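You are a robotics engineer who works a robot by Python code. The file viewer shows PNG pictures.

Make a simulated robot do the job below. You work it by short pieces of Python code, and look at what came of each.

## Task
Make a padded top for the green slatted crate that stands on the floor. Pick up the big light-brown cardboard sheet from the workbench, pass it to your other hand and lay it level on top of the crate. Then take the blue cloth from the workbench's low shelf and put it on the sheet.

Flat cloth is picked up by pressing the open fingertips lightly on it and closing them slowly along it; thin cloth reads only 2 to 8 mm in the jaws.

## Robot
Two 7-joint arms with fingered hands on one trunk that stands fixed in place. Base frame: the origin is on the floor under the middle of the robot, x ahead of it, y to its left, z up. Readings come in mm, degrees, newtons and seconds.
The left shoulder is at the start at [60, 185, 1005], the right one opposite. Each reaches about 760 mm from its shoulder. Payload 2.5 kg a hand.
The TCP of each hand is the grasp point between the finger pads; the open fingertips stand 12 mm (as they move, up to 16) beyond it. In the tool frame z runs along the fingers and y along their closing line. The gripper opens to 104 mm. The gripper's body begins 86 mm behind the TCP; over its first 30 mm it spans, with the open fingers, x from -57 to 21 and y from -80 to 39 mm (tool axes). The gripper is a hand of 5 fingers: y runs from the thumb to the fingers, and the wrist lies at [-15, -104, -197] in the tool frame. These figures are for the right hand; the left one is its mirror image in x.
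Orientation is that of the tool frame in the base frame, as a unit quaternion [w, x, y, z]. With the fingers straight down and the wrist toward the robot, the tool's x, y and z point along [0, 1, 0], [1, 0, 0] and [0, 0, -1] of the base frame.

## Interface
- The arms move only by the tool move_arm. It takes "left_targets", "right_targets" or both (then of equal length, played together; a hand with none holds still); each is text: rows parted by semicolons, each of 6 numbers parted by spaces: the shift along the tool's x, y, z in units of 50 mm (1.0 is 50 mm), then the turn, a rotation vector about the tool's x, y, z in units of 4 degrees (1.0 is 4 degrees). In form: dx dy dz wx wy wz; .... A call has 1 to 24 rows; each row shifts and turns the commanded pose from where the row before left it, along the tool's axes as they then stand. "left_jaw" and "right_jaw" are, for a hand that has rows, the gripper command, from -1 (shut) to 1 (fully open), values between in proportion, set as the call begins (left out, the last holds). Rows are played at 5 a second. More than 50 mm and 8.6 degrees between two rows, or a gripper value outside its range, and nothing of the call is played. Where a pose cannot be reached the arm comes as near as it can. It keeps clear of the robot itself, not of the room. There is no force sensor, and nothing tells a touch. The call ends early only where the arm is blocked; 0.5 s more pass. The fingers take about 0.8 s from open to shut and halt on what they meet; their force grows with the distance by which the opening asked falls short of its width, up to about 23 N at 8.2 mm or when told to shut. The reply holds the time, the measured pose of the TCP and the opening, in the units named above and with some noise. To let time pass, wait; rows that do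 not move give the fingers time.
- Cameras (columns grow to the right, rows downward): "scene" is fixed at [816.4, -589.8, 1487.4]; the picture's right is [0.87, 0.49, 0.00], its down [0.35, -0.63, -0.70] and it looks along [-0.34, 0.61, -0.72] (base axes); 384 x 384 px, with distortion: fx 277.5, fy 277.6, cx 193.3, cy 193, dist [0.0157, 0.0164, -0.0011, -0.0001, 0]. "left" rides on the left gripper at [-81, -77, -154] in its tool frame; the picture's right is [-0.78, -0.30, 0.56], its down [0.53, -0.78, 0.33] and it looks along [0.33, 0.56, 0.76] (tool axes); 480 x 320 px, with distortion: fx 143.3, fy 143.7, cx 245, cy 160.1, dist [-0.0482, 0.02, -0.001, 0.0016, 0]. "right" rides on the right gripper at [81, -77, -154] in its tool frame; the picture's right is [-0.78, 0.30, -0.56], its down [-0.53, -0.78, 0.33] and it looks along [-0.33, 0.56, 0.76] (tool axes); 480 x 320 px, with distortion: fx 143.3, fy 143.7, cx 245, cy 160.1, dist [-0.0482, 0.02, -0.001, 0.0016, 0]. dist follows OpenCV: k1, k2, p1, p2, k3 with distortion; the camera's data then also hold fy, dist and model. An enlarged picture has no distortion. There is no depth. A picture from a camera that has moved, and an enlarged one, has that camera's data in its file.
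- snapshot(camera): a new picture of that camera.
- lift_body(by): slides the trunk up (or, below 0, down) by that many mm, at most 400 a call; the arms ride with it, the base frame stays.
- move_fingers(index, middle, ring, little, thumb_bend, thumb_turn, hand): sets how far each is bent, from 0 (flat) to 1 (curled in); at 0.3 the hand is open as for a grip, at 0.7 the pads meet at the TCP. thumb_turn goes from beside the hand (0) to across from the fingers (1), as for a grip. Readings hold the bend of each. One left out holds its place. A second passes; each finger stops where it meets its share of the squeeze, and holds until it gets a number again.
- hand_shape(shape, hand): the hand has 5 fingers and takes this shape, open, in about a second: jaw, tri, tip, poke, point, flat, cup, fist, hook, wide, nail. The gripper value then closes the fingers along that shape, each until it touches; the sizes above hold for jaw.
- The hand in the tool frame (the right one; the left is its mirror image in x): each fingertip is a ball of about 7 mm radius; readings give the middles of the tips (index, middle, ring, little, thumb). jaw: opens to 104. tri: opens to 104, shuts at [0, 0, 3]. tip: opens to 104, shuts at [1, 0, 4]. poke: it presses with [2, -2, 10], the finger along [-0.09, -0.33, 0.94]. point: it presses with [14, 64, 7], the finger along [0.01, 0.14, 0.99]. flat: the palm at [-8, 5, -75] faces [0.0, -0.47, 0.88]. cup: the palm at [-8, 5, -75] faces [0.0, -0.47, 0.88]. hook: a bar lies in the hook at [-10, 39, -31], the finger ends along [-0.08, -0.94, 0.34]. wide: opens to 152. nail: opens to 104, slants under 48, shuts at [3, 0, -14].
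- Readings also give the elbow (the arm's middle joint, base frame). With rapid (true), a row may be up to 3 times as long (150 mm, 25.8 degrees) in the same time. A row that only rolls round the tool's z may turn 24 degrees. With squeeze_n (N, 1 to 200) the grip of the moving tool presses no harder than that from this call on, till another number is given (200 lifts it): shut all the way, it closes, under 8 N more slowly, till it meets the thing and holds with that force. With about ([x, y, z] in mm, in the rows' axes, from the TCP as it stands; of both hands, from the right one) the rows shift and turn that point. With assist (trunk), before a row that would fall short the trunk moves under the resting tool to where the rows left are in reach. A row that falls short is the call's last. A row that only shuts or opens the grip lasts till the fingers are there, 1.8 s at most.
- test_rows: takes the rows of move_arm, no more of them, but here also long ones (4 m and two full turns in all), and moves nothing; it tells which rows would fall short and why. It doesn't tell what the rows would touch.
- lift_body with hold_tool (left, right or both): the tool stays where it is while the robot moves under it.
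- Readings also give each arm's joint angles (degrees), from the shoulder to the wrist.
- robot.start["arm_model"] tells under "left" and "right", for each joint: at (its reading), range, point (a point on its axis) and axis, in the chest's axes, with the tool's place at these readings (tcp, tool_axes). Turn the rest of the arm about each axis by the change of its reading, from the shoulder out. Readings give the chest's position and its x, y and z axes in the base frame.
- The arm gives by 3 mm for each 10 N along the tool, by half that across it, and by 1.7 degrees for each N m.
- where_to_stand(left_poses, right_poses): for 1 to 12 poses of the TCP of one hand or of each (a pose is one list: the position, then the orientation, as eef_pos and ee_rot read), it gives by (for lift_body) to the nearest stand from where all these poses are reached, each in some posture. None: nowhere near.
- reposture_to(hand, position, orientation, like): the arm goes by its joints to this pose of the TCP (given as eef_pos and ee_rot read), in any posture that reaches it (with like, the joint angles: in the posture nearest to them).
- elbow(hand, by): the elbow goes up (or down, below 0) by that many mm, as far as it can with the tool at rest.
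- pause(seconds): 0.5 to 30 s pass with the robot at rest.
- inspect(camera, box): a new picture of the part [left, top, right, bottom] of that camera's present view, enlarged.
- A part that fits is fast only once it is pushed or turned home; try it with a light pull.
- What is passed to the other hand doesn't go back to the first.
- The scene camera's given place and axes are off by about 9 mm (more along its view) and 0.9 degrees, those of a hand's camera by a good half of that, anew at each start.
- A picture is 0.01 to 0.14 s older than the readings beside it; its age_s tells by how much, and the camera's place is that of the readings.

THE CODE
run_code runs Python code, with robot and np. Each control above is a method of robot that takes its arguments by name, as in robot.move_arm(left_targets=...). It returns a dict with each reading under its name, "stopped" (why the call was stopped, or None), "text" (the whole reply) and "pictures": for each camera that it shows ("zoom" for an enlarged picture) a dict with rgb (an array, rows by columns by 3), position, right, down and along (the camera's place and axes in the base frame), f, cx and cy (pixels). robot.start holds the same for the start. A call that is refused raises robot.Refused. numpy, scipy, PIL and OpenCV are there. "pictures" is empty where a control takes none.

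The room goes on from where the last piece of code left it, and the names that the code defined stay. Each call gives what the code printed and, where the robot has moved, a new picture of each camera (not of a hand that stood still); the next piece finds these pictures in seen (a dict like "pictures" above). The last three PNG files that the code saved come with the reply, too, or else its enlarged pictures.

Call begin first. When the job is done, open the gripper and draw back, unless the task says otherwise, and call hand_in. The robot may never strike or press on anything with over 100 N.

Request:
begin()

```text
The code runs in /workdir/runs/start0.
clock: 0.0
left_eef_pos: [391.7, 300.1, 1157.0]
left_ee_rot: [0.0, 0.707, 0.707, 0.0]
left_width: 103.7
left_shape: jaw
left_bend: [0.3, 0.3, 0.3, 0.3, 0.3, 0.97]
left_fingertips: [[-5.8, 57.4, 2.9], [11.8, 59.5, 4.7], [27.7, 60.1, -0.3], [43.3, 56.2, -19.7], [0.4, -58.4, 1.9]]
left_joint angles: [135.4, 54.5, -72.1, 78.0, 89.8, -115.2, 24.3]
left_elbow: [178.7, 395.9, 1132.0]
right_eef_pos: [522.9, -79.3, 1130.6]
right_ee_rot: [0.0, 0.707, 0.707, 0.0]
right_width: 103.5
right_shape: jaw
right_bend: [0.3, 0.3, 0.3, 0.3, 0.3, 0.97]
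right_fingertips: [[5.9, 58.2, 2.9], [-10.7, 59.6, 3.9], [-28.3, 59.0, 0.2], [-43.5, 57.2, -18.9], [-0.2, -59.3, 2.1]]
right_joint angles: [123.3, 14.2, -70.3, 53.8, -104.3, 102.9, -142.6]
right_elbow: [277.7, -233.2, 1156.8]
trunk travel left (down, up): [-400.0, 540.0]
chest position: [-0.6, 0.4, 1005.6]
chest axes: [[1.0, 0.0, 0.0], [0.0, 1.0, 0.0], [0.0, 0.0, 1.0]]
at 0 s; pictures: scene, right, left
```

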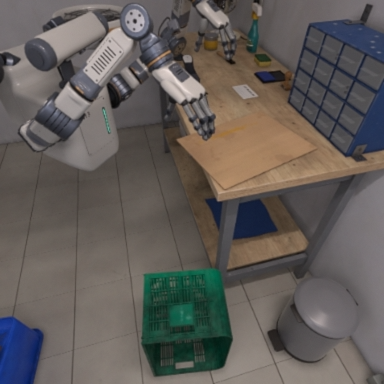

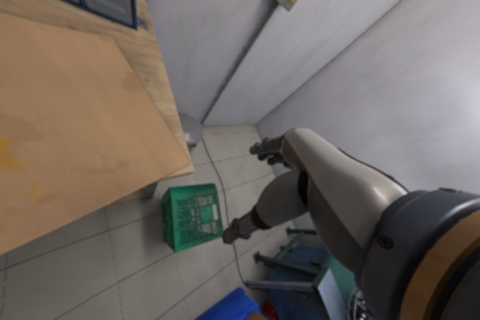

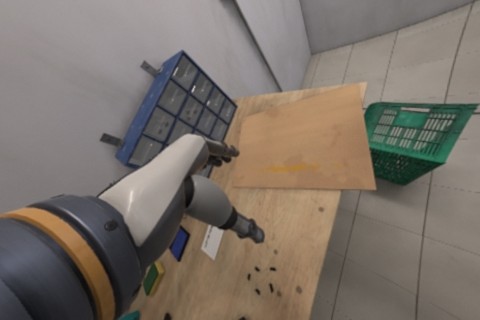

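```python
import json
print(robot.start.keys())
print(robot.start['arm_model'])
for k,v in robot.start['pictures'].items():
    print(k,{a:(b if a!='rgb' else b.shape) for a,b in v.items()})
from PIL import Image
for k,v in robot.start['pictures'].items():
    im=Image.fromarray(v['rgb']); im.resize((im.width*3,im.height*3),Image.BICUBIC).save(f'start_{k}.png')
```

```text
dict_keys(['stopped', 'text', 'clock', 'left_eef_pos', 'left_ee_rot', 'left_width', 'left_shape', 'left_bend', 'left_fingertips', 'left_joint angles', 'left_elbow', 'right_eef_pos', 'right_ee_rot', 'right_width', 'right_shape', 'right_bend', 'right_fingertips', 'right_joint angles', 'right_elbow', 'trunk travel left (down, up)', 'chest position', 'chest axes', 'pictures', 'arm_model'])
{'left': {'at': [135.38, 54.46, -72.11, 77.99, 89.76, -115.17, 24.26], 'range': [[-66.0, 170.0], [-23.0, 147.0], [-147.0, 147.0], [2.0, 144.0], [-164.0, 164.0], [-115.0, 115.0], [-172.0, 172.0]], 'point': [[60.0, 126.2, 0.0], [60.0, 185.0, 0.0], [93.1, 250.9, 33.5], [176.8, 393.6, 127.1], [216.9, 380.9, 201.5], [288.2, 315.2, 349.4], [321.3, 315.2, 305.5]], 'axis': [[0.0, -1.0, 0.0], [-0.7118, 0.0, 0.7024], [-0.4083, -0.8137, -0.4138], [0.8529, -0.1785, -0.4905], [-0.4031, 0.3717, -0.8362], [-0.3281, -0.9117, -0.2471], [-0.6018, 0.0001, 0.7987]], 'slides': [False, False, False, False, False, False, False], 'tcp': [392.6, 300.2, 152.1], 'tool_axes': [[0.0, 1.0, -0.0001], [1.0, 0.0, 0.0], [0.0, -0.0001, -1.0]]}, 'right': {'at': [123.3, 14.17, -70.28, 53.78, -104.29, 102.86, -142.64], 'range': [[-66.0, 170.0], [-23.0, 147.0], [-147.0, 147.0], [2.0, 144.0], [-164.0, 164.0], [-115.0, 115.0], [-172.0, 172.0]], 'point': [[60.0, -126.2, 0.0], [60.0, -185.0, 0.0], [125.6, -204.8, 43.1], [279.0, -232.9, 151.9], [332.3, -198.4, 209.2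], [418.0, -93.8, 323.1], [451.1, -93.8, 279.2]], 'axis': [[0.0, -1.0, 0.0], [0.549, 0.0, -0.8358], [0.8104, -0.2449, 0.5323], [-0.5859, -0.3271, 0.7414], [0.4848, 0.5917, 0.6441], [-0.4847, 0.7948, -0.3652], [0.6019, 0.0001, -0.7986]], 'slides': [False, False, False, False, False, False, False], 'tcp': [522.5, -78.7, 125.9], 'tool_axes': [[-0.0002, 1.0, 0.0], [1.0, 0.0002, 0.0001], [0.0001, 0.0, -1.0]]}}
scene {'position': array([ 816.4, -589.8, 1487.4]), 'right': array([0.8723, 0.489 , 0.    ]), 'down': array([ 0.3515, -0.627 , -0.6952]), 'along': array([-0.34  ,  0.6064, -0.7188]), 'f': 277.5, 'cx': 193.3, 'cy': 193.0, 'fy': 277.6, 'dist': array([ 0.0157,  0.0164, -0.0011, -0.0001,  0.    ]), 'model': 'radial', 'age_s': 0.05, 'rgb': (384, 384, 3)}
right {'position': array([ 445.4,    3.1, 1285.3]), 'right': array([ 0.2957, -0.7769,  0.5559]), 'down': array([-0.7777, -0.5337, -0.3322]), 'along': array([ 0.5548, -0.3341, -0.7619]), 'f': 143.3, 'cx': 245.0, 'cy': 160.1, 'fy': 143.7, 'dist': array([-0.0482,  0.02  , -0.001 ,  0.0016,  0.    ]), 'model': 'radial', 'age_s': 0.026, 'rgb': (320, 480, 3)}
left {'position': array([ 315. ,  217.9, 1310.4]), 'right': array([-0.296 , -0.7754, -0.5579]), 'down': array([-0.777 ,  0.5351, -0.3315]), 'along': array([ 0.5556,  0.3354, -0.7609]), 'f': 143.3, 'cx': 245.0, 'cy': 160.1, 'fy': 143.7, 'dist': array([-0.0482,  0.02  , -0.001 ,  0.0016,  0.    ]), 'model': 'radial', 'age_s': 0.053, 'rgb': (320, 480, 3)}
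at 0 s; pictures: start_scene.png, start_right.png, start_left.png
```

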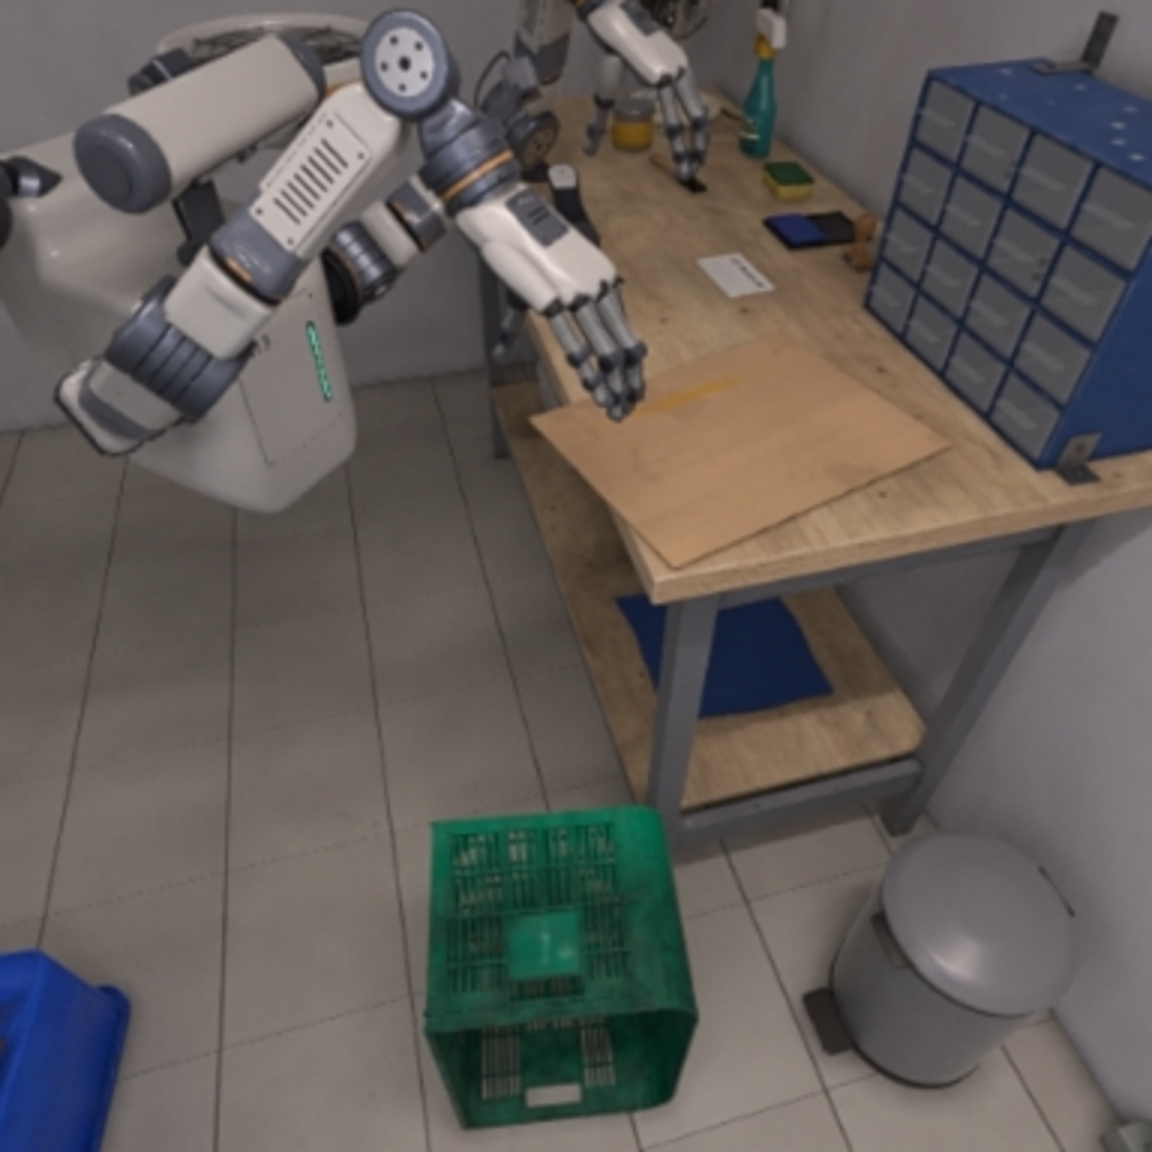

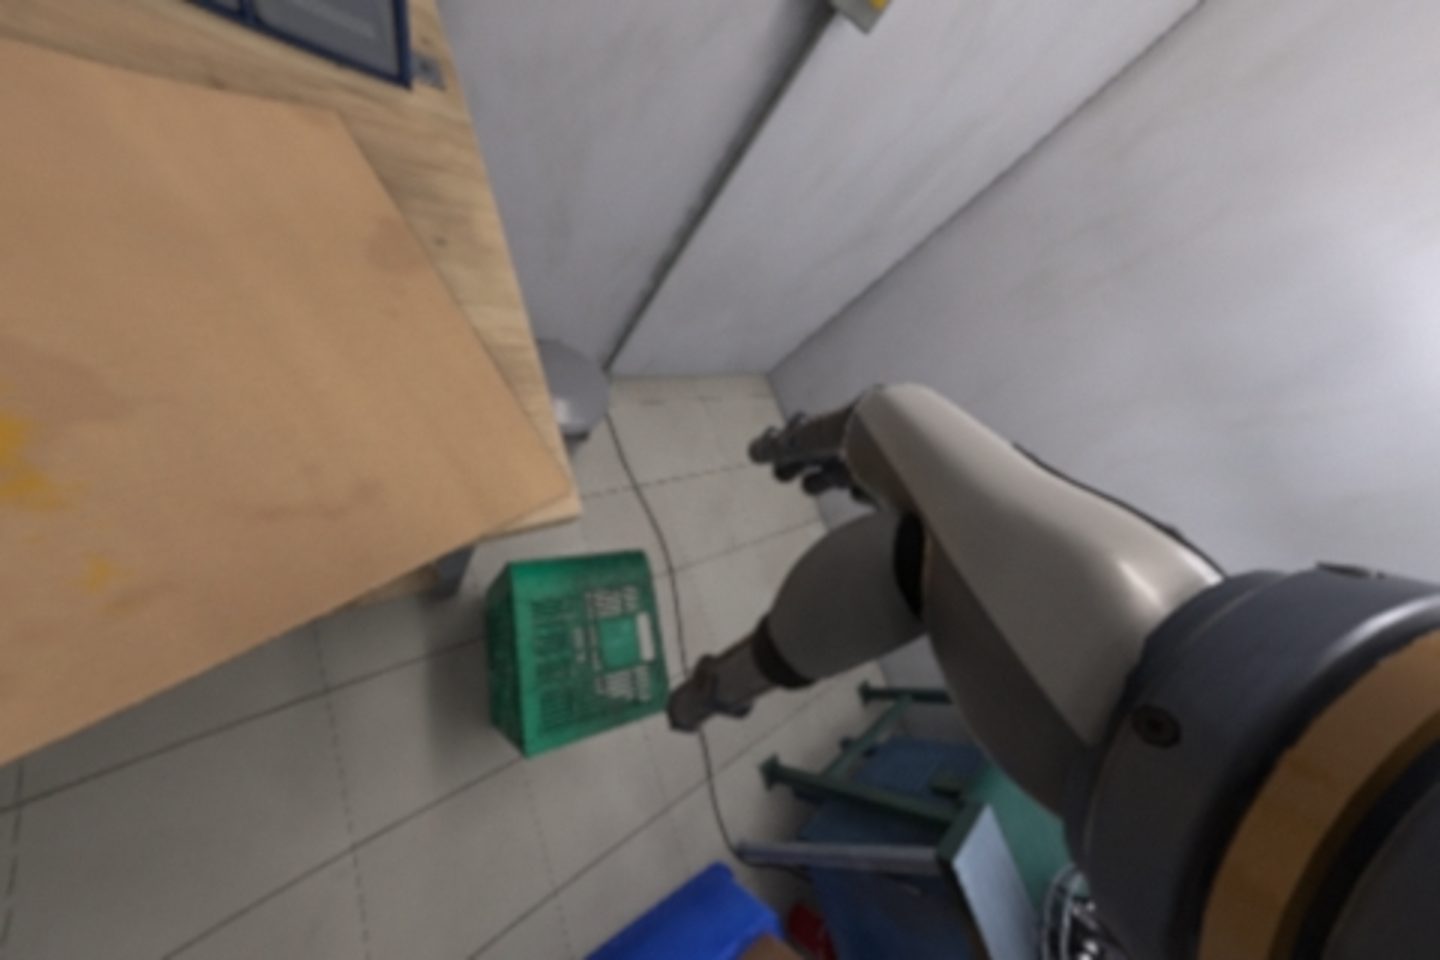

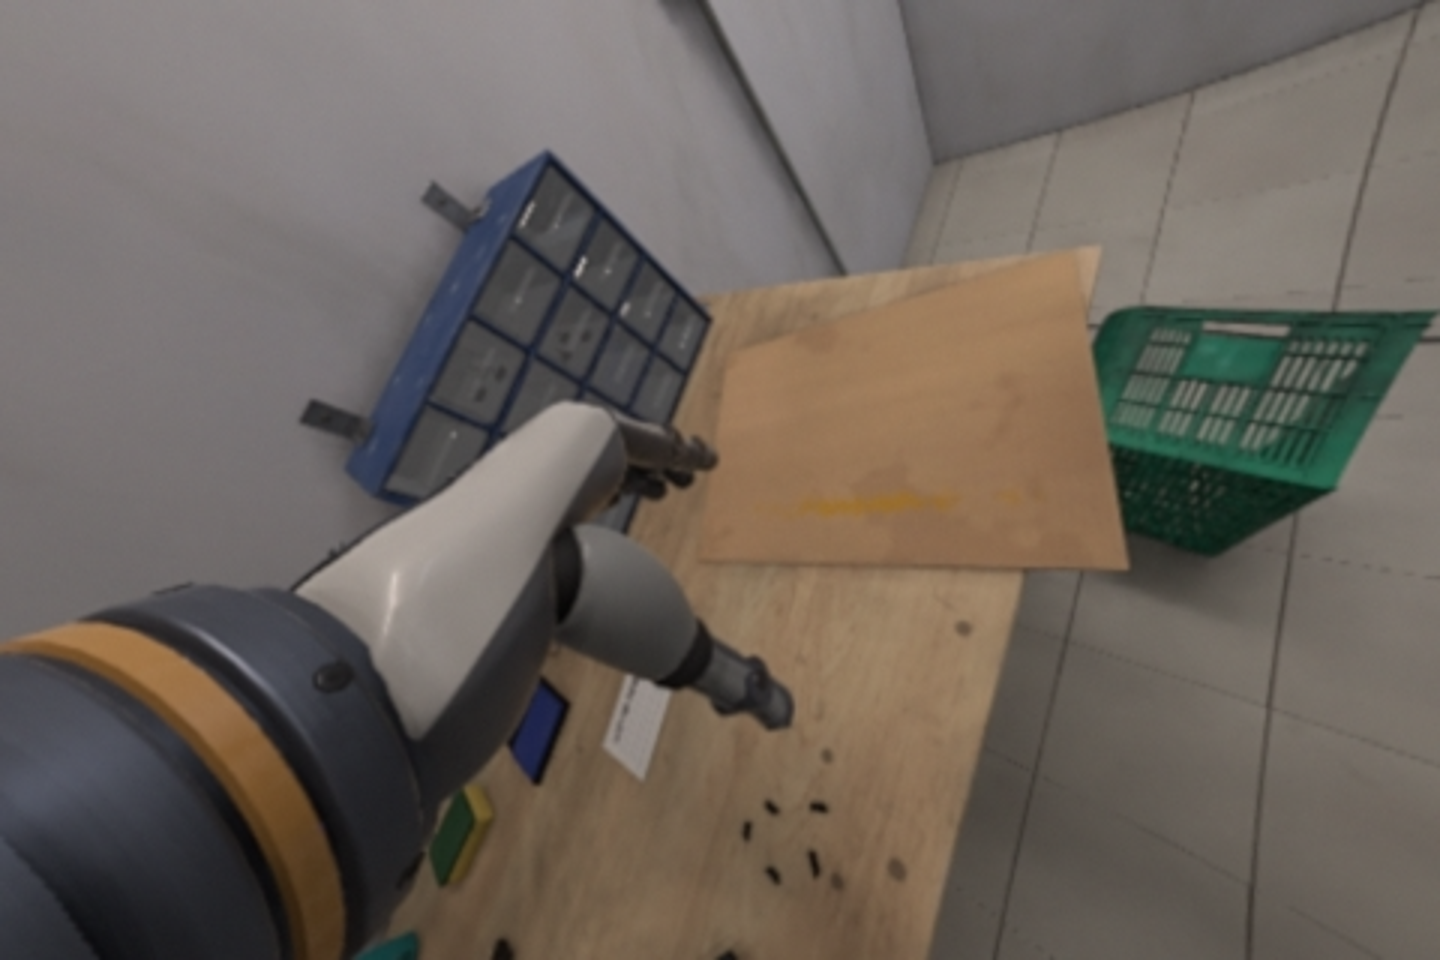

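```python
import cv2
from scipy.spatial.transform import Rotation as Rot
np.set_printoptions(precision=1,suppress=True,linewidth=150)
def camK(p):
    K=np.array([[p['f'],0,p['cx']],[0,p.get('fy',p['f']),p['cy']],[0,0,1.]])
    d=np.array(p.get('dist',np.zeros(5)),float) if p.get('dist') is not None else np.zeros(5)
    return K,d
def camR(p): return np.array([p['right'],p['down'],p['along']],float)
def ray(p,u,v):
    K,d=camK(p)
    x=cv2.undistortPointsIter(np.array([[[u,v]]],float),K,d,None,None,(3,100,1e-9))[0,0]
    r=camR(p).T@np.array([x[0],x[1],1.]); return np.array(p['position'],float),r/np.linalg.norm(r)
def proj(p,X):
    K,d=camK(p); X=np.atleast_2d(np.array(X,float))
    c=(X-p['position'])@camR(p).T
    uv,_=cv2.projectPoints(c,np.zeros(3),np.zeros(3),K,d); return uv[:,0]
def onz(p,u,v,z):
    o,r=ray(p,u,v); return o+r*(z-o[2])/r[2]
def tri(obs):
    A=np.zeros((3,3));b=np.zeros(3);rs=[]
    for p,u,v in obs:
        o,r=ray(p,u,v);M=np.eye(3)-np.outer(r,r);A+=M;b+=M@o;rs.append((o,M))
    X=np.linalg.solve(A,b)
    return X,np.array([np.linalg.norm(M@(X-o)) for o,M in rs])
P0=robot.start['pictures'];S,R_,L_=P0['scene'],P0['right'],P0['left']
def t3(*a): return tri([(p,(u+.5)/3-.5,(v+.5)/3-.5) for p,u,v in a])
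print('sheet near-left',t3((S,530,419),(L_,1129,570)))
print('sheet near-right',t3((S,675,567),(L_,1077,253),(R_,571,495)))
print('sheet far-right',t3((S,952,445),(L_,728,352),(R_,338,112)))
print('sheet far-left',t3((S,783,335),(L_,698,561)))
print('bench corner',t3((S,655,583),(L_,1101,246),(R_,581,516)))
print('crate a',t3((S,432,823),(L_,1336,489),(R_,527,756)))
print('crate b',t3((S,655,808),(R_,510,563)))
print('crate c',t3((S,697,1012),(R_,645,550),(L_,1120,308)))
print('crate d',t3((S,425,1020),(L_,1438,312)))
z=robot.inspect(camera='scene',box=[128,250,256,378])
z=robot.inspect(camera='scene',box=[170,150,320,300])
z=robot.inspect(camera='scene',box=[165,90,325,210])
```

```text
sheet near-left (array([346.8, 128.8, 887. ]), array([4.5, 4.5]))
sheet near-right (array([610.8, -19.2, 890.2]), array([4.5, 3. , 2.2]))
sheet far-right (array([811.8, 334.7, 895.5]), array([13.4,  6.8,  7.1]))
sheet far-left (array([547.6, 486.6, 885.4]), array([8.7, 8.7]))
bench corner (array([602.2, -39.1, 882.5]), array([8.2, 7.1, 3.6]))
crate a (array([ 376.3, -201.4,  438.6]), array([9.4, 7.5, 5.7]))
crate b (array([628.1, -19.5, 416.2]), array([9.9, 9.9]))
crate c (array([ 783. , -239.7,  425.3]), array([5.8, 8.4, 5.1]))
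crate d (array([ 521.6, -408.7,  454.3]), array([8.7, 8.7]))
at 0 s; pictures: 002_zoom.png, 003_zoom.png, 004_zoom.png
```

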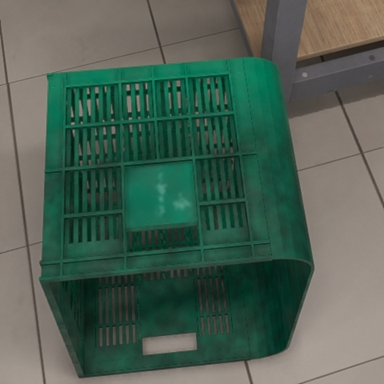

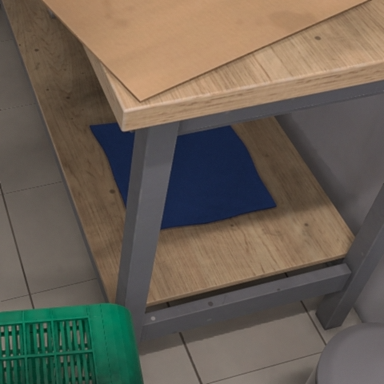

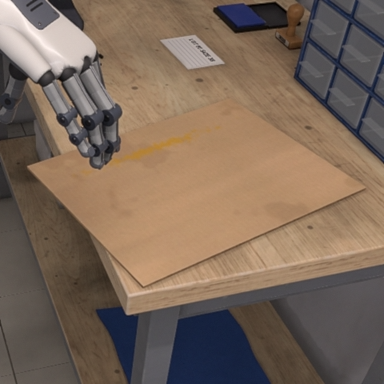

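```python
def o3(p,u,v,z): return onz(p,(u+.5)/3-.5,(v+.5)/3-.5,z)
zt=885
print('front edge L',[o3(L_,*q,zt) for q in [(1101,246),(1023,572),(980,750),(930,958)]])
print('front edge S',[o3(S,*q,zt) for q in [(655,583),(610,510),(545,345)]])
print('side edge S',[o3(S,*q,zt) for q in [(655,583),(900,528),(1150,475)]])
print('side edge R',[o3(R_,*q,zt) for q in [(581,516),(500,230),(437,0)]])
print('sheet L',[o3(L_,*q,888) for q in [(1129,570),(1077,253),(728,352),(698,561)]])
print('sheet S',[o3(S,*q,888) for q in [(530,419),(675,567),(952,445),(783,335)]])
print('sheet R',[o3(R_,*q,888) for q in [(571,495),(338,112),(0,765)]])
for zz in [150,200,250,300,350]:
    print(zz,'shelf front edge',o3(S,497,390,zz),o3(S,640,790,zz),'side',o3(S,685,808,zz),o3(S,915,752,zz),'cloth',o3(S,615,597,zz),o3(S,700,717,zz),o3(S,833,692,zz),o3(S,780,597,zz))
print('feet',o3(S,895,835,0),o3(S,503,458,0))
print('bin',o3(S,930,1080,0),o3(S,830,1050,0), 'blue bin',o3(S,128,1000,0),o3(S,40,952,300))
print('crate floor',o3(S,465,1128,0),o3(S,672,1103,0),o3(L_,1212,556,0),o3(R_,492,720,0),o3(R_,487,597,0))
```

```text
front edge L [array([608.8, -37.7, 885. ]), array([381. , 191.2, 885. ]), array([277.9, 292.5, 885. ]), array([173. , 396.7, 885. ])]
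front edge S [array([598.3, -48.9, 885. ]), array([507.1,  27. , 885. ]), array([267.7, 287.6, 885. ])]
side edge S [array([598.3, -48.9, 885. ]), array([791.1, 152.3, 885. ]), array([1012.7,  376.8,  885. ])]
side edge R [array([600.6, -35.3, 885. ]), array([834.3, 195.8, 885. ]), array([1076.3,  428.2,  885. ])]
sheet L [array([350.5, 131.5, 888. ]), array([615.8, -20.5, 888. ]), array([831.1, 340.6, 888. ]), array([554.3, 493. , 888. ])]
sheet S [array([343.6, 125.5, 888. ]), array([607.4, -21.3, 888. ]), array([807. , 323.4, 888. ]), array([546.5, 467.5, 888. ])]
sheet R [array([612.4, -17.2, 888. ]), array([825. , 350.6, 888. ]), array([355.4, 131.2, 888. ])]
150 shelf front edge [-395.3 1080.5  150. ] [532.9 132.8 150. ] side [618.  139.8 150. ] [942.6 454.  150. ] cloth [274.3 529.8 150. ] [563.7 330.3 150. ] [768.6 513.4 150. ] [589.5 706.4 150. ]
200 shelf front edge [-350. 1018.  200.] [543.5 105.8 200. ] side [625.4 112.6 200. ] [937.9 415.  200. ] cloth [294.6 488.  200. ] [573.1 295.9 200. ] [770.4 472.1 200. ] [598.  657.9 200. ]
250 shelf front edge [-304.7  955.6  250. ] [554.1  78.7 250. ] side [632.9  85.3 250. ] [933.2 375.9 250. ] cloth [314.9 446.1 250. ] [582.6 261.5 250. ] [772.2 430.9 250. ] [606.5 609.4 250. ]
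300 shelf front edge [-259.4  893.1  300. ] [564.7  51.7 300. ] side [640.3  58.  300. ] [928.5 336.9 300. ] cloth [335.1 404.2 300. ] [592.  227.1 300. ] [774.  389.7 300. ] [614.9 561.  300. ]
350 shelf front edge [-214.1  830.7  350. ] [575.3  24.7 350. ] side [647.7  30.7 350. ] [923.8 297.9 350. ] cloth [355.4 362.4 350. ] [601.5 192.7 350. ] [775.8 348.4 350. ] [623.4 512.5 350. ]
feet [968.5 366.8   0. ] [-323.7  982.9    0. ]
bin [1119.4  -16.1    0. ] [972.2 -52.8   0. ] blue bin [ -67.8 -546.8   -0. ] [ -44.7 -570.3  300. ]
crate floor [ 523.5 -425.3    0. ] [ 782.9 -243.3    0. ] [ 387.8 -186.2    0. ] [ 384.3 -182.6    0. ] [626.8 -19.7   0. ]
at 0 s; pictures: none, as the robot has not moved
```

```python
from scipy.optimize import least_squares
AM=robot.start['arm_model']
st=dict(robot.start)
def q2R(q): return Rot.from_quat([q[1],q[2],q[3],q[0]]).as_matrix()
def R2q(R):
    x,y,z,w=Rot.from_matrix(R).as_quat(); return [float(w),float(x),float(y),float(z)]
def upd(r):
    for k,v in r.items():
        if k not in('pictures',): st[k]=v
    return r
def pose(h): return np.array(st[h+'_eef_pos'],float),q2R(st[h+'_ee_rot'])
def fk(h,q,cz=None):
    m=AM[h]; cz=st['chest position'][2] if cz is None else cz
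    R=np.eye(3);t=np.array([0,0,cz],float);pts=[]
    for i in range(7):
        p=np.array(m['point'][i]);a=np.array(m['axis'][i]);a=a/np.linalg.norm(a)
        pts.append(R@p+t)
        Ri=Rot.from_rotvec(a*np.radians(q[i]-m['at'][i])).as_matrix()
        t=t+R@(p-Ri@p);R=R@Ri
    return R@np.array(m['tcp'])+t,R@np.array(m['tool_axes']).T,np.array(pts)
def ik(h,p,R,q0,cz=None,w=0.02):
    rg=np.array(AM[h]['range']);q0=np.clip(np.array(q0,float),rg[:,0]+1.01,rg[:,1]-1.01)
    def f(q):
        pp,RR,_=fk(h,q,cz)
        return np.r_[pp-p,200*Rot.from_matrix(RR@R.T).as_rotvec(),w*(q-q0)]
    s=least_squares(f,q0,bounds=(rg[:,0]+1,rg[:,1]-1),max_nfev=60)
    return s.x,np.linalg.norm(s.fun[:6])
def margin(h,q):
    rg=np.array(AM[h]['range']);return np.min(np.minimum(q-rg[:,0],rg[:,1]-q))
def iks(h,p,R,cz=None,n=25,seed=0):
    rg=np.array(AM[h]['range']);rs=np.random.RandomState(seed);out=[]
    for i in range(n):
        q,e=ik(h,np.array(p,float),R,rs.uniform(rg[:,0],rg[:,1]),cz,w=0.001)
        if e<1: out.append((margin(h,q),q,fk(h,q,cz)[2][3]))
    out.sort(key=lambda a:-a[0]);return out
def Rh(head,pitch=0,thumb_up=True,roll=0):
    # tool z along heading, pitched up by pitch
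    h=np.radians(head);p=np.radians(pitch)
    z=np.array([np.cos(h)*np.cos(p),np.sin(h)*np.cos(p),np.sin(p)])
    up=np.array([-np.cos(h)*np.sin(p),-np.sin(h)*np.sin(p),np.cos(p)])
    y=-up if thumb_up else up
    return np.array([np.cross(y,z),y,z]).T@Rot.from_rotvec([0,0,np.radians(roll)]).as_matrix()
def Rd(head,tilt=0):
    # fingers down, tool y along heading; tilt>0 leans the fingertips toward the heading
    return Rh(head,-90+tilt,False)
def ab(X): X=np.array(X,float); return np.array([(X[0]+X[1])/2**.5,(X[1]-X[0])/2**.5,*X[2:]])
def xy(a,b,z): return np.array([(a-b)/2**.5,(a+b)/2**.5,z])
print(fk('left',st['left_joint angles'])[0],fk('right',st['right_joint angles'])[0])
import time;t0=time.time()
for nm,h,p,R,cz in [('R pick thumb up','right',[400,125,888],Rh(50),1205),('R pick thumb down','right',[400,125,888],Rh(50,0,False),1005),
  ('L pick thumb up','left',[375,145,888],Rh(10),1305),('L pick thumb up -30','left',[380,100,888],Rh(-30),1205),
  ('L place','left',[500,-100,440],Rh(-56),805),('R place','right',[430,-320,440],Rh(34),805)]:
    o=iks(h,p,R,cz,n=12);print(nm,len(o))
    for m,q,e in o[:3]: print('   ',round(m),q,e)
print(time.time()-t0)
```

```text
[ 392.3  300.3 1157.7] [ 522.5  -79.  1131.4]
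R pick thumb up 5
    34 [  34.6   22.8  -80.4  109.7    5.   -49.  -137.2] [ 208.4 -271.6  995.7]
    26 [  72.    15.9 -121.   109.7   -3.3  -48.5  -87.1] [ 308.3 -242.6 1113.4]
    18 [  21.8   19.2  -66.5  109.7    7.2  -50.4 -154. ] [ 164.3 -256.7  965.6]
R pick thumb down 5
    37 [ 13.5  16.3 -52.5 106.5  31.2  26.3 -12.7] [ 133.1 -245.4  751.4]
    36 [  63.    23.8 -110.3  106.5  -88.9  -70.3  136.4] [ 283.8 -276.7  883.3]
    34 [  46.    26.6  -90.6  106.5 -101.2  -54.2  138.1] [ 239.9 -288.2  830.9]
L pick thumb up 8
    37 [ -14.8   23.3  -43.5  107.   -46.3  -57.9 -102.7] [   9.2  279.2 1056.3]
    37 [ -6.3  29.9 -55.2 107.  -43.  -65.2 -94.3] [  44.9  305.4 1063. ]
    37 [ -2.9  31.8 -59.6 107.  -41.6 -67.6 -91.4] [  58.   312.4 1066.1]
L pick thumb up -30 9
    13 [   9.2   60.9  -62.4  131.2  -12.7  -41.6 -117.8] [  92.6  412.2 1061.4]
    13 [  12.4   61.6  -66.1  131.2  -13.9  -42.  -115.2] [  98.9  413.8 1065.6]
    13 [  70.5   56.4 -132.1  131.2  -27.8  -53.3  -76.5] [ 208.2  401.6 1138.4]
L place 9
    32 [  55.9   21.5  -98.1   80.4   25.4  -16.7 -139.6] [272.6 265.3 657.8]
    27 [  29.    15.5  -56.3   80.4 -136.8   33.8  -13.7] [197.9 241.2 578.8]
    27 [  28.1   15.   -54.9   80.4 -136.9   34.5  -15. ] [195.1 239.  576.7]
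R place 9
    49 [   3.7   77.1  -49.8   90.5    1.2   16.5 -122.6] [  77.8 -444.8  730.9]
    45 [-20.9  60.2  -6.9  90.5 -61.5  27.1 -76.1] [  29.8 -418.   670.4]
    45 [-21.2  48.8   5.   90.5 -78.9  38.2 -68.8] [  14.6 -389.5  633.4]
7.859433174133301
at 0 s; pictures: none, as the robot has not moved
```

```python
def fmt(rows): return '; '.join(' '.join(f'{v:.4f}' for v in r) for r in rows)
def path_rows(p0,R0,p1,R1,step=25,ang=5,n=None,ease=True):
    d=np.linalg.norm(p1-p0);rv=Rot.from_matrix(R0.T@R1).as_rotvec();a=np.degrees(np.linalg.norm(rv))
    if n is None:
        n=max(1,int(np.ceil(max(d/step,a/ang)*(1.3 if ease else 1))))
    s=np.linspace(0,1,n+1)
    if ease and n>3: s=0.45*s+0.55*(0.5-0.5*np.cos(np.pi*s))
    rows=[];Rp=R0
    for i in range(n):
        ds=s[i+1]-s[i]
        rows.append(np.r_[Rp.T@((p1-p0)*ds)/50,np.degrees(rv*ds)/4])
        Rp=R0@Rot.from_rotvec(rv*s[i+1]).as_matrix()
    return rows
def rep(h=None):
    for k in ([h] if h else ['left','right']):
        p,R=pose(k)
        print(k,'p',p,'z',np.round(R[:,2],3).tolist(),'y',np.round(R[:,1],3).tolist(),'w',st[k+'_width'],'q',np.array(st[k+'_joint angles']),'elb',st[k+'_elbow'])
    print('chest',st['chest position'][2],'stopped',st.get('stopped'),'t',st['clock'])
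def go(h,p=None,R=None,step=25,ang=5,n=None,jaw=None,ease=True,**kw):
    p0,R0=pose(h);p=p0 if p is None else np.array(p,float);R=R0 if R is None else R
    rows=path_rows(p0,R0,p,R,step,ang,n,ease)
    for i in range(0,len(rows),24):
        a={h+'_targets':fmt(rows[i:i+24])}
        if jaw is not None: a[h+'_jaw']=jaw
        r=upd(robot.move_arm(**a,**kw))
        if r['stopped']: print('STOPPED',r['stopped']);break
    return r
def jaw(h,v,n=1,**kw):
    return upd(robot.move_arm(**{h+'_targets':fmt([np.zeros(6)]*n),h+'_jaw':v},**kw))
def test(h,p,R):
    p0,R0=pose(h);rows=path_rows(p0,R0,np.array(p,float),R,n=12,ease=False)
    return robot.test_rows(**{h+'_targets':fmt(rows)})['text']
def snap(c): return robot.snapshot(camera=c)['pictures'][c]
def zoom(c,box): return robot.inspect(camera=c,box=[int(b) for b in box])['pictures']['zoom']
def save(p,name,k=3):
    im=Image.fromarray(p['rgb'] if isinstance(p,dict) else p);im.resize((im.width*k,im.height*k),Image.BICUBIC).save(name)
r=jaw('right',-1,squeeze_n=5);print(r['text'])
z=zoom('scene',[150,70,230,150])
z=zoom('right',[200,110,340,250])
```

```text
clock: 3.9
left_eef_pos: [391.7, 300.1, 1157.0]
left_ee_rot: [0.0, 0.707, 0.707, 0.0]
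left_width: 103.7
left_shape: jaw
left_bend: [0.3, 0.3, 0.3, 0.3, 0.3, 0.97]
left_fingertips: [[-5.8, 57.4, 2.9], [11.8, 59.5, 4.7], [27.7, 60.1, -0.3], [43.3, 56.2, -19.7], [0.4, -58.4, 1.9]]
left_joint angles: [135.4, 54.5, -72.1, 78.0, 89.8, -115.2, 24.3]
left_elbow: [178.7, 395.9, 1132.0]
right_eef_pos: [523.0, -79.4, 1130.6]
right_ee_rot: [0.0, 0.707, 0.707, 0.0]
right_width: 0.0
right_shape: jaw
right_bend: [0.69, 0.71, 0.71, 0.71, 0.7, 1.0]
right_fingertips: [[6.2, 3.9, 4.8], [-10.5, 2.8, 4.0], [-27.3, 2.4, -0.1], [-43.4, 5.8, -12.0], [-0.1, -6.7, 2.9]]
right_joint angles: [123.3, 14.2, -70.3, 53.8, -104.3, 102.9, -142.6]
right_elbow: [277.7, -233.2, 1156.8]
right joints allow a turn about the tool's z of: [50.0, -20.0]
trunk travel left (down, up): [-400.0, 540.0]
chest position: [-0.6, 0.4, 1005.6]
chest axes: [[1.0, 0.0, 0.0], [0.0, 1.0, 0.0], [0.0, 0.0, 1.0]]
at 4 s; pictures: scene, right, 006_zoom.png, 007_zoom.png
```

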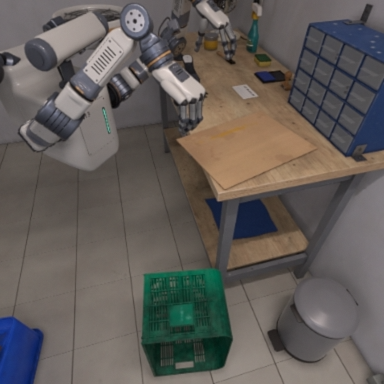

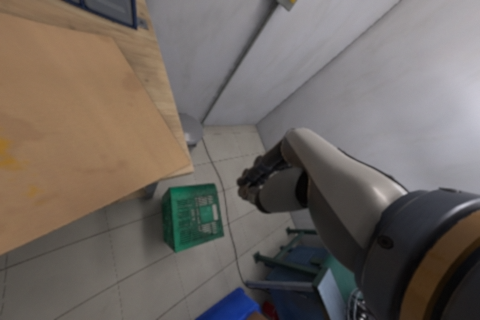

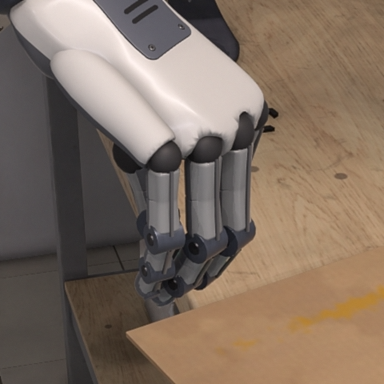

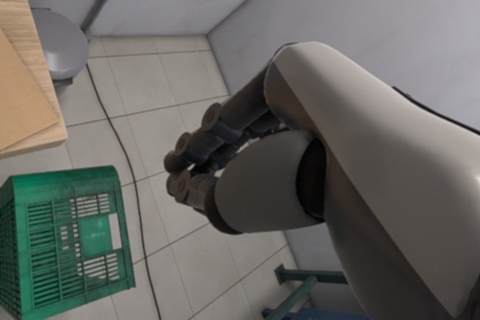

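```python
import datetime;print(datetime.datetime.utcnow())
for b in [0.1,0.45,0.55,0.62]:
    r=upd(robot.move_fingers(index=b,middle=b,ring=b,little=b,thumb_bend=b,thumb_turn=1,hand='right'))
    print(b,r['right_bend'],r['right_fingertips'],r['right_width'])
r=upd(robot.move_fingers(index=0.3,middle=0.3,ring=0.3,little=0.3,thumb_bend=0.85,thumb_turn=1,hand='right'));print(r['right_bend'],r['right_fingertips'])
r=upd(robot.move_fingers(thumb_bend=0.2,hand='right'))
r=upd(robot.move_fingers(index=0.82,middle=0.82,ring=0.82,little=0.82,hand='right'));print(r['right_bend'],r['right_fingertips'])
r=upd(robot.hand_shape(shape='jaw',hand='right'));print(r['right_bend'],r['right_width'])
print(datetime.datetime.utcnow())
```

```text
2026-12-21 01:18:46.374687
0.1 [0.65, 0.61, 0.61, 0.61, 0.34, 0.96] [[6.3, 10.0, 5.8], [-10.5, 15.5, 8.4], [-25.2, 15.4, 2.6], [-46.2, 16.6, -9.6], [6.1, -35.8, 6.8]] 30.8
0.45 [0.6, 0.56, 0.56, 0.5, 0.45, 0.99] [[5.6, 17.1, 6.3], [-10.7, 23.0, 7.4], [-26.2, 23.7, 3.9], [-46.2, 33.6, -10.0], [0.4, -41.5, 4.1]] 43.7
0.55 [0.56, 0.51, 0.51, 0.47, 0.56, 1.0] [[5.2, 23.4, 5.8], [-11.2, 30.5, 6.9], [-26.9, 31.1, 1.8], [-45.2, 39.4, -12.0], [-0.4, -27.4, 4.5]] 37.3
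0.62 [0.62, 0.61, 0.6, 0.48, 0.61, 1.0] [[6.4, 18.3, 4.8], [-11.3, 18.5, 4.1], [-28.5, 20.4, 1.3], [-47.2, 35.4, -10.3], [0.4, -18.7, 3.5]] 21.6
[0.5, 0.49, 0.49, 0.4, 0.84, 1.0] [[4.7, 31.9, 5.6], [-11.3, 32.1, 6.8], [-25.7, 33.5, 3.2], [-44.0, 47.2, -13.7], [3.2, 6.6, -5.2]]
[0.45, 0.48, 0.46, 0.5, 0.32, 0.98] [[8.5, 34.6, 8.0], [-11.7, 35.2, 5.7], [-31.1, 36.9, 3.3], [-44.8, 35.0, -10.8], [1.6, -58.2, 1.5]]
[0.31, 0.3, 0.3, 0.32, 0.35, 0.97] 94.4
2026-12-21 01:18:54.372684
at 14 s; pictures: scene, right
```

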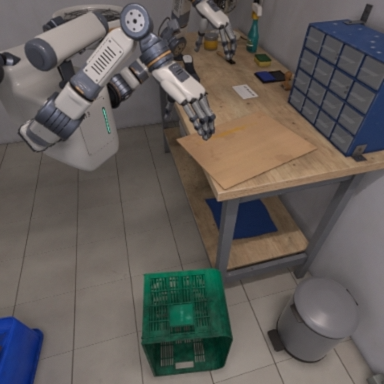

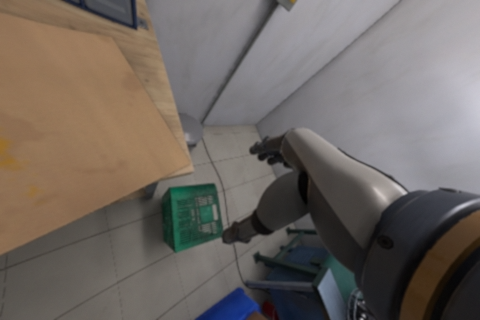

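```python
r=jaw('right',1,squeeze_n=200)
for nm,q in [('cab front R',(1040,468)),('cab front L',(866,305)),('card',(737,297)),('card2',(775,290)),('stamp',(860,268)),('pad',(790,248)),('sponge',(785,198)),('spray',(755,155)),('jar',(632,148))]:
    X=o3(S,*q,885);print(nm,X,ab(X))
for q in [(820,806),(772,806),(747,830),(815,862),(772,875)]:
    X=o3(L_,*q,885);print('screw',X,ab(X))
r=upd(robot.lift_body(by=300));rep()
for hd in [0,15,25]:
  for p in [[375,140,888],[375-80*np.cos(np.radians(hd)),140-80*np.sin(np.radians(hd)),888]]:
    o=iks('left',p,Rh(hd),n=6);print(hd,np.array(p),[(round(m),q,e) for m,q,e in o[:1]])
print(robot.where_to_stand(left_poses=[[375,140,888]+R2q(Rh(15)),[298,119,888]+R2q(Rh(15)),[290,55,888]+R2q(Rh(15))])['text'])
```

```text
cab front R [903.9 331.6 885. ] [ 873.7 -404.7  885. ]
cab front L [622.2 612.3 885. ] [872.9  -7.  885. ]
card [447.6 544.1 885. ] [701.2  68.2 885. ]
card2 [489.5 592.  885. ] [764.7  72.4 885. ]
stamp [580.6 723.4 885. ] [922.1 101.  885. ]
pad [461.2 738.3 885. ] [848.2 195.9 885. ]
sponge [385.6 925.  885. ] [926.7 381.4 885. ]
spray [ 263.2 1094.2  885. ] [959.9 587.6 885. ]
jar [  35.1 1012.   885. ] [740.5 690.8 885. ]
screw [276.1 442.  885. ] [507.8 117.3 885. ]
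screw [287.4 490.8 885. ] [550.3 143.8 885. ]
screw [275.6 525.9 885. ] [566.8 177.  885. ]
screw [239.7 464.5 885. ] [498.  158.9 885. ]
screw [238.8 511.6 885. ] [530.6 192.9 885. ]
left p [ 392.1  299.9 1455.6] z [0.0, 0.0, -1.0] y [1.0, 0.0, 0.0] w 103.7 q [ 135.3   54.4  -71.8   77.9   89.6 -115.4   24.3] elb [177.2, 392.9, 1430.8]
right p [ 522.8  -79.6 1430.3] z [0.0, 0.0, -1.0] y [1.0, 0.0, 0.0] w 94.4 q [ 123.2   14.1  -70.    53.7 -104.6  103.  -142.8] elb [276.3, -233.0, 1459.6]
chest 1303.2 stopped None t 20.6
0 [375 140 888] [(34, array([ -15.7,   30.2,  -43.3,  109.8,  -41.8,  -49.5, -106.7]), array([   8.9,  308.8, 1067.9]))]
0 [295. 140. 888.] [(29, array([-20.1,  39.1, -57.4, 114.9, -55.5, -59.2, -89.5]), array([  -5.6,  342.3, 1092.8]))]
15 [375 140 888] [(39, array([ -13.3,   19.3,  -44.8,  105.1,  -48.5,  -63.3, -100.9]), array([  14.3,  260.7, 1047.3]))]
15 [297.7 119.3 888. ] [(35, array([-20. ,  22.1, -55.5, 108.8, -59. , -71.2, -91.2]), array([ -17.1,  271.1, 1058.3]))]
25 [375 140 888] [(36, array([ -9.9,  12.9, -46.1, 100.3, -51.3, -72.4, -96.1]), array([  27.9,  231.1, 1038.3]))]
25 [302.5 106.2 888. ] [(31, array([-21.8,   8.3, -49.6, 102.2, -65.1, -73.8, -92. ]), array([ -28.1,  208.9, 1048.3]))]
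by: 0.0
at 23 s; pictures: scene, right, left
```

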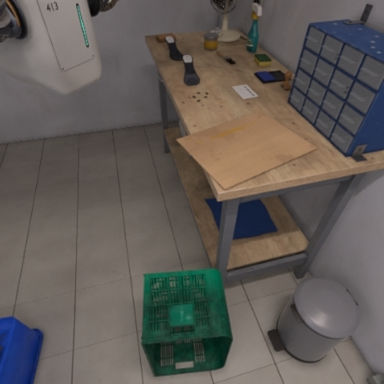

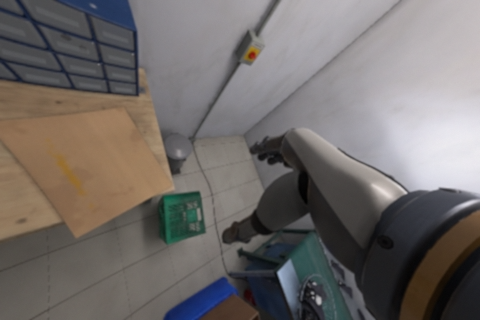

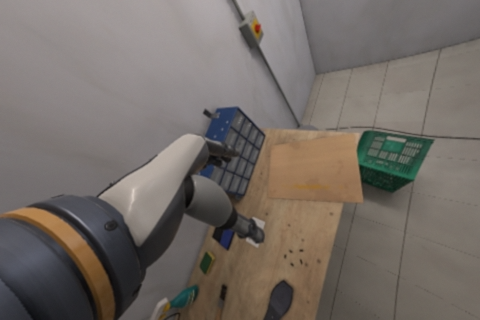

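```python
P1=dict(seen)
ref_scene=snap('scene')
refz=[zoom('scene',b) for b in ([135,15,300,120],)]
pl=np.array([420,200,1120.]);q,e=ik('left',pl,Rh(10),[10,35,-70,110,-30,-50,-100]);print(q,e)
r=upd(robot.reposture_to(hand='left',position=pl.tolist(),orientation=R2q(Rh(10)),like=q.tolist()));rep()
```

```text
[  15.7   38.5  -37.3  143.    -4.1  -99.8 -122.7] 15.710109868403213
Traceback (most recent call last):
  File "code8", line 6, in <module>
    r=upd(robot.reposture_to(hand='left',position=pl.tolist(),orientation=R2q(Rh(10)),like=q.tolist()));rep()
          ~~~~~~~~~~~~~~~~~~^^^^^^^^^^^^^^^^^^^^^^^^^^^^^^^^^^^^^^^^^^^^^^^^^^^^^^^^^^^^^^^^^^^^^^^^^^
Refused: it found no way there; nothing moved
at 25 s; pictures: scene, 023_zoom.png
```

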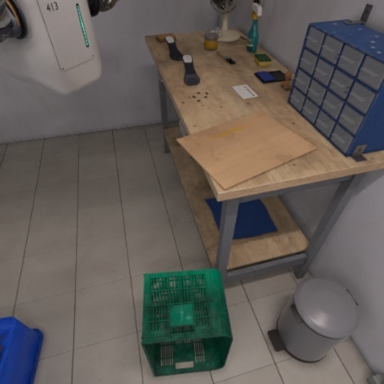

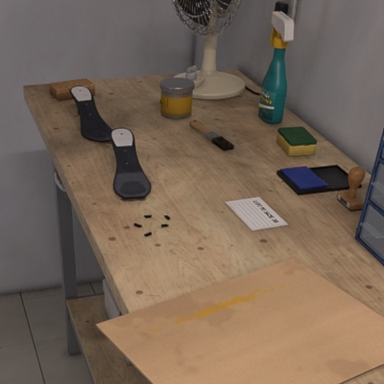

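```python
r=upd(robot.lift_body(by=200))
pl=np.array([450,220,1130.]);q,e=ik('left',pl,Rh(10),[0,30,-55,107,-43,-65,-94]);print(q,e)
try:
    r=upd(robot.reposture_to(hand='left',position=pl.tolist(),orientation=R2q(Rh(10)),like=q.tolist()))
except robot.Refused as ex: print(ex)
rep()
```

```text
[  4.6  43.3 -49.4 110.6 -22.2 -60.2 -99.7] 0.006914558309191335
left p [ 449.5  219.4 1130.3] z [0.984, 0.176, -0.005] y [-0.005, -0.001, -1.0] w 103.7 q [  5.3  43.7 -50.1 110.5 -21.7 -60.3 -99.3] elb [92.5, 359.5, 1298.9]
right p [ 522.1  -78.8 1631.6] z [0.0, 0.0, -1.0] y [1.0, 0.0, 0.0] w 94.4 q [ 123.4   14.1  -70.3   53.7 -104.3  102.9 -142.7] elb [275.2, -233.8, 1657.4]
chest 1503.6 stopped None t 34.9
at 35 s; pictures: scene, right, left
```

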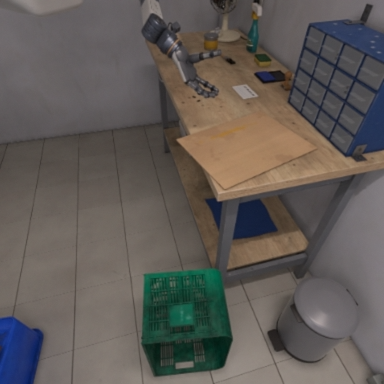

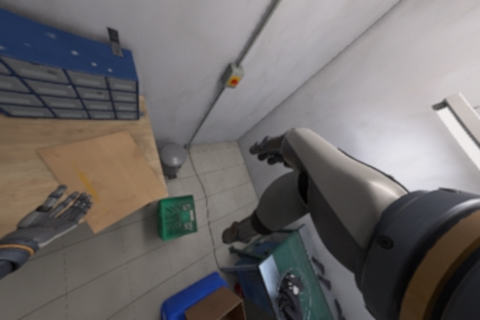

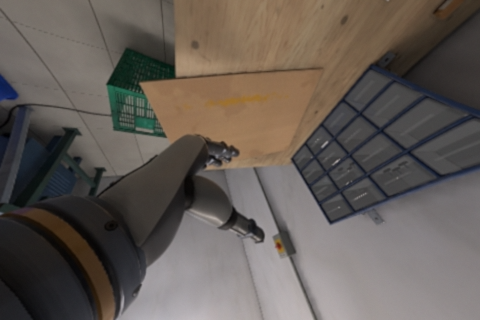

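```python
P2=dict(seen)
pr=np.array([420,-280,1150.]);q,e=ik('right',pr,Rh(20),[5,43,-50,110,-21,-60,-99]);print(q,e)
try:
    r=upd(robot.reposture_to(hand='right',position=pr.tolist(),orientation=R2q(Rh(20)),like=q.tolist()))
except robot.Refused as ex: print(ex)
rep()
```

```text
[-11.4  74.7 -37.3 110.3 -30.8 -13.7 -87. ] 0.024799542304952137
left p [ 449.5  219.2 1130.2] z [0.985, 0.175, 0.004] y [0.004, 0.0, -1.0] w 103.7 q [  5.1  43.3 -50.3 110.  -22.8 -60.1 -98.8] elb [91.0, 359.7, 1301.3]
right p [ 418.3 -280.7 1149.8] z [0.94, 0.342, -0.001] y [-0.001, 0.001, -1.0] w 95.0 q [-11.5  74.2 -37.2 109.8 -30.6 -13.3 -87.6] elb [59.6, -442.1, 1419.0]
chest 1506.3 stopped None t 41.9
at 42 s; pictures: scene, right, left
```

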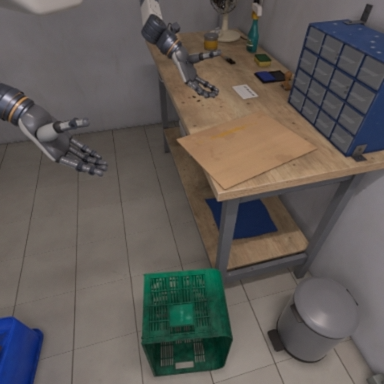

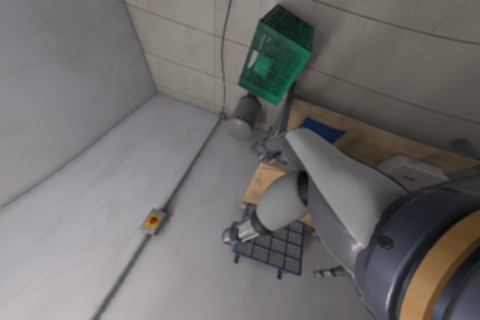

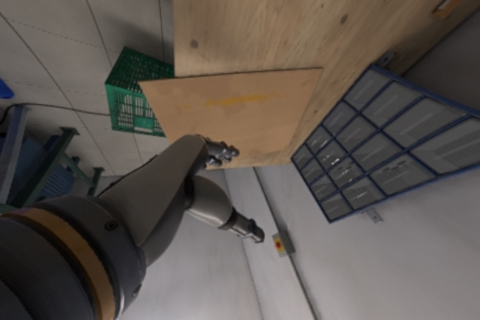

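```python
P3=dict(seen)
print(test('left',[275,135,1085],Rh(5)))
go('left',[275,135,1085],Rh(5),step=35);rep('left')
P4={'left':snap('left')}
r=upd(robot.lift_body(by=-130));rep()
```

```text
every row is in reach
left fingertips at the last pose, as now bent (base frame): [[277.0, 142.0, 1028.0], [280.0, 125.0, 1027.0], [277.0, 108.0, 1026.0], [260.0, 91.0, 1029.0], [277.0, 136.0, 1145.0]]
left p [ 274.8  135.9 1087. ] z [0.996, 0.086, 0.0] y [0.0, 0.0, -1.0] w 103.7 q [-18.   36.8 -64.2 113.  -58.2 -67.9 -84.4] elb [-1.1, 333.2, 1287.9]
chest 1506.3 stopped None t 46.0
left p [274.3 137.4 957.3] z [0.996, 0.088, -0.004] y [-0.004, 0.002, -1.0] w 103.7 q [-18.1  37.  -64.  113.4 -58.  -67.9 -84.7] elb [-2.1, 334.2, 1156.9]
right p [ 420.5 -280.1 1020. ] z [0.94, 0.341, 0.0] y [0.0, 0.0, -1.0] w 95.0 q [-10.9  74.5 -37.8 110.  -30.9 -13.4 -87. ] elb [59.1, -443.0, 1290.2]
chest 1375.8 stopped None t 48.3
at 48 s; pictures: scene, right, left
```

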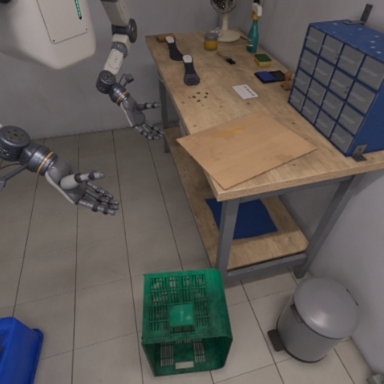

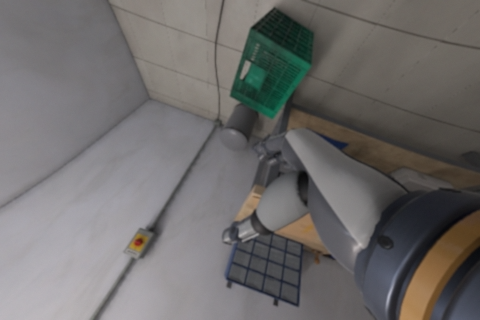

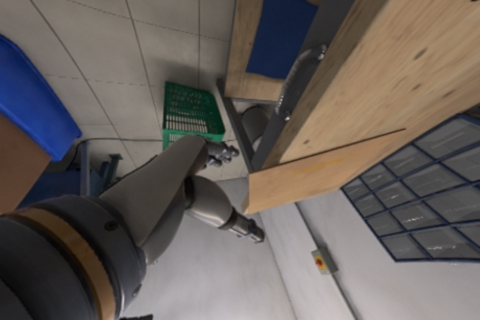

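```python
P5=dict(seen)
save(P5['left'],'a.png')
r=upd(robot.lift_body(by=-150));rep('left')
P6={'left':snap('left'),'right':snap('right')};save(P6['left'],'b.png')
r=upd(robot.lift_body(by=-200));rep('left')
P7={'left':snap('left'),'right':snap('right')};save(P7['left'],'c.png')
```

```text
left p [274.8 138.8 807.8] z [0.996, 0.088, -0.002] y [-0.002, -0.0, -1.0] w 103.7 q [-18.1  37.  -64.2 113.6 -58.  -68.2 -84.7] elb [-2.6, 330.9, 1007.6]
chest 1224.3 stopped None t 52.7
left p [275.3 136.4 607.3] z [0.996, 0.085, -0.003] y [-0.003, 0.001, -1.0] w 103.7 q [-18.1  36.8 -64.  113.  -58.1 -67.8 -84.5] elb [-3.0, 331.4, 809.0]
chest 1027.1 stopped None t 56.5
at 57 s; pictures: scene, right, left, a.png, b.png, c.png
```

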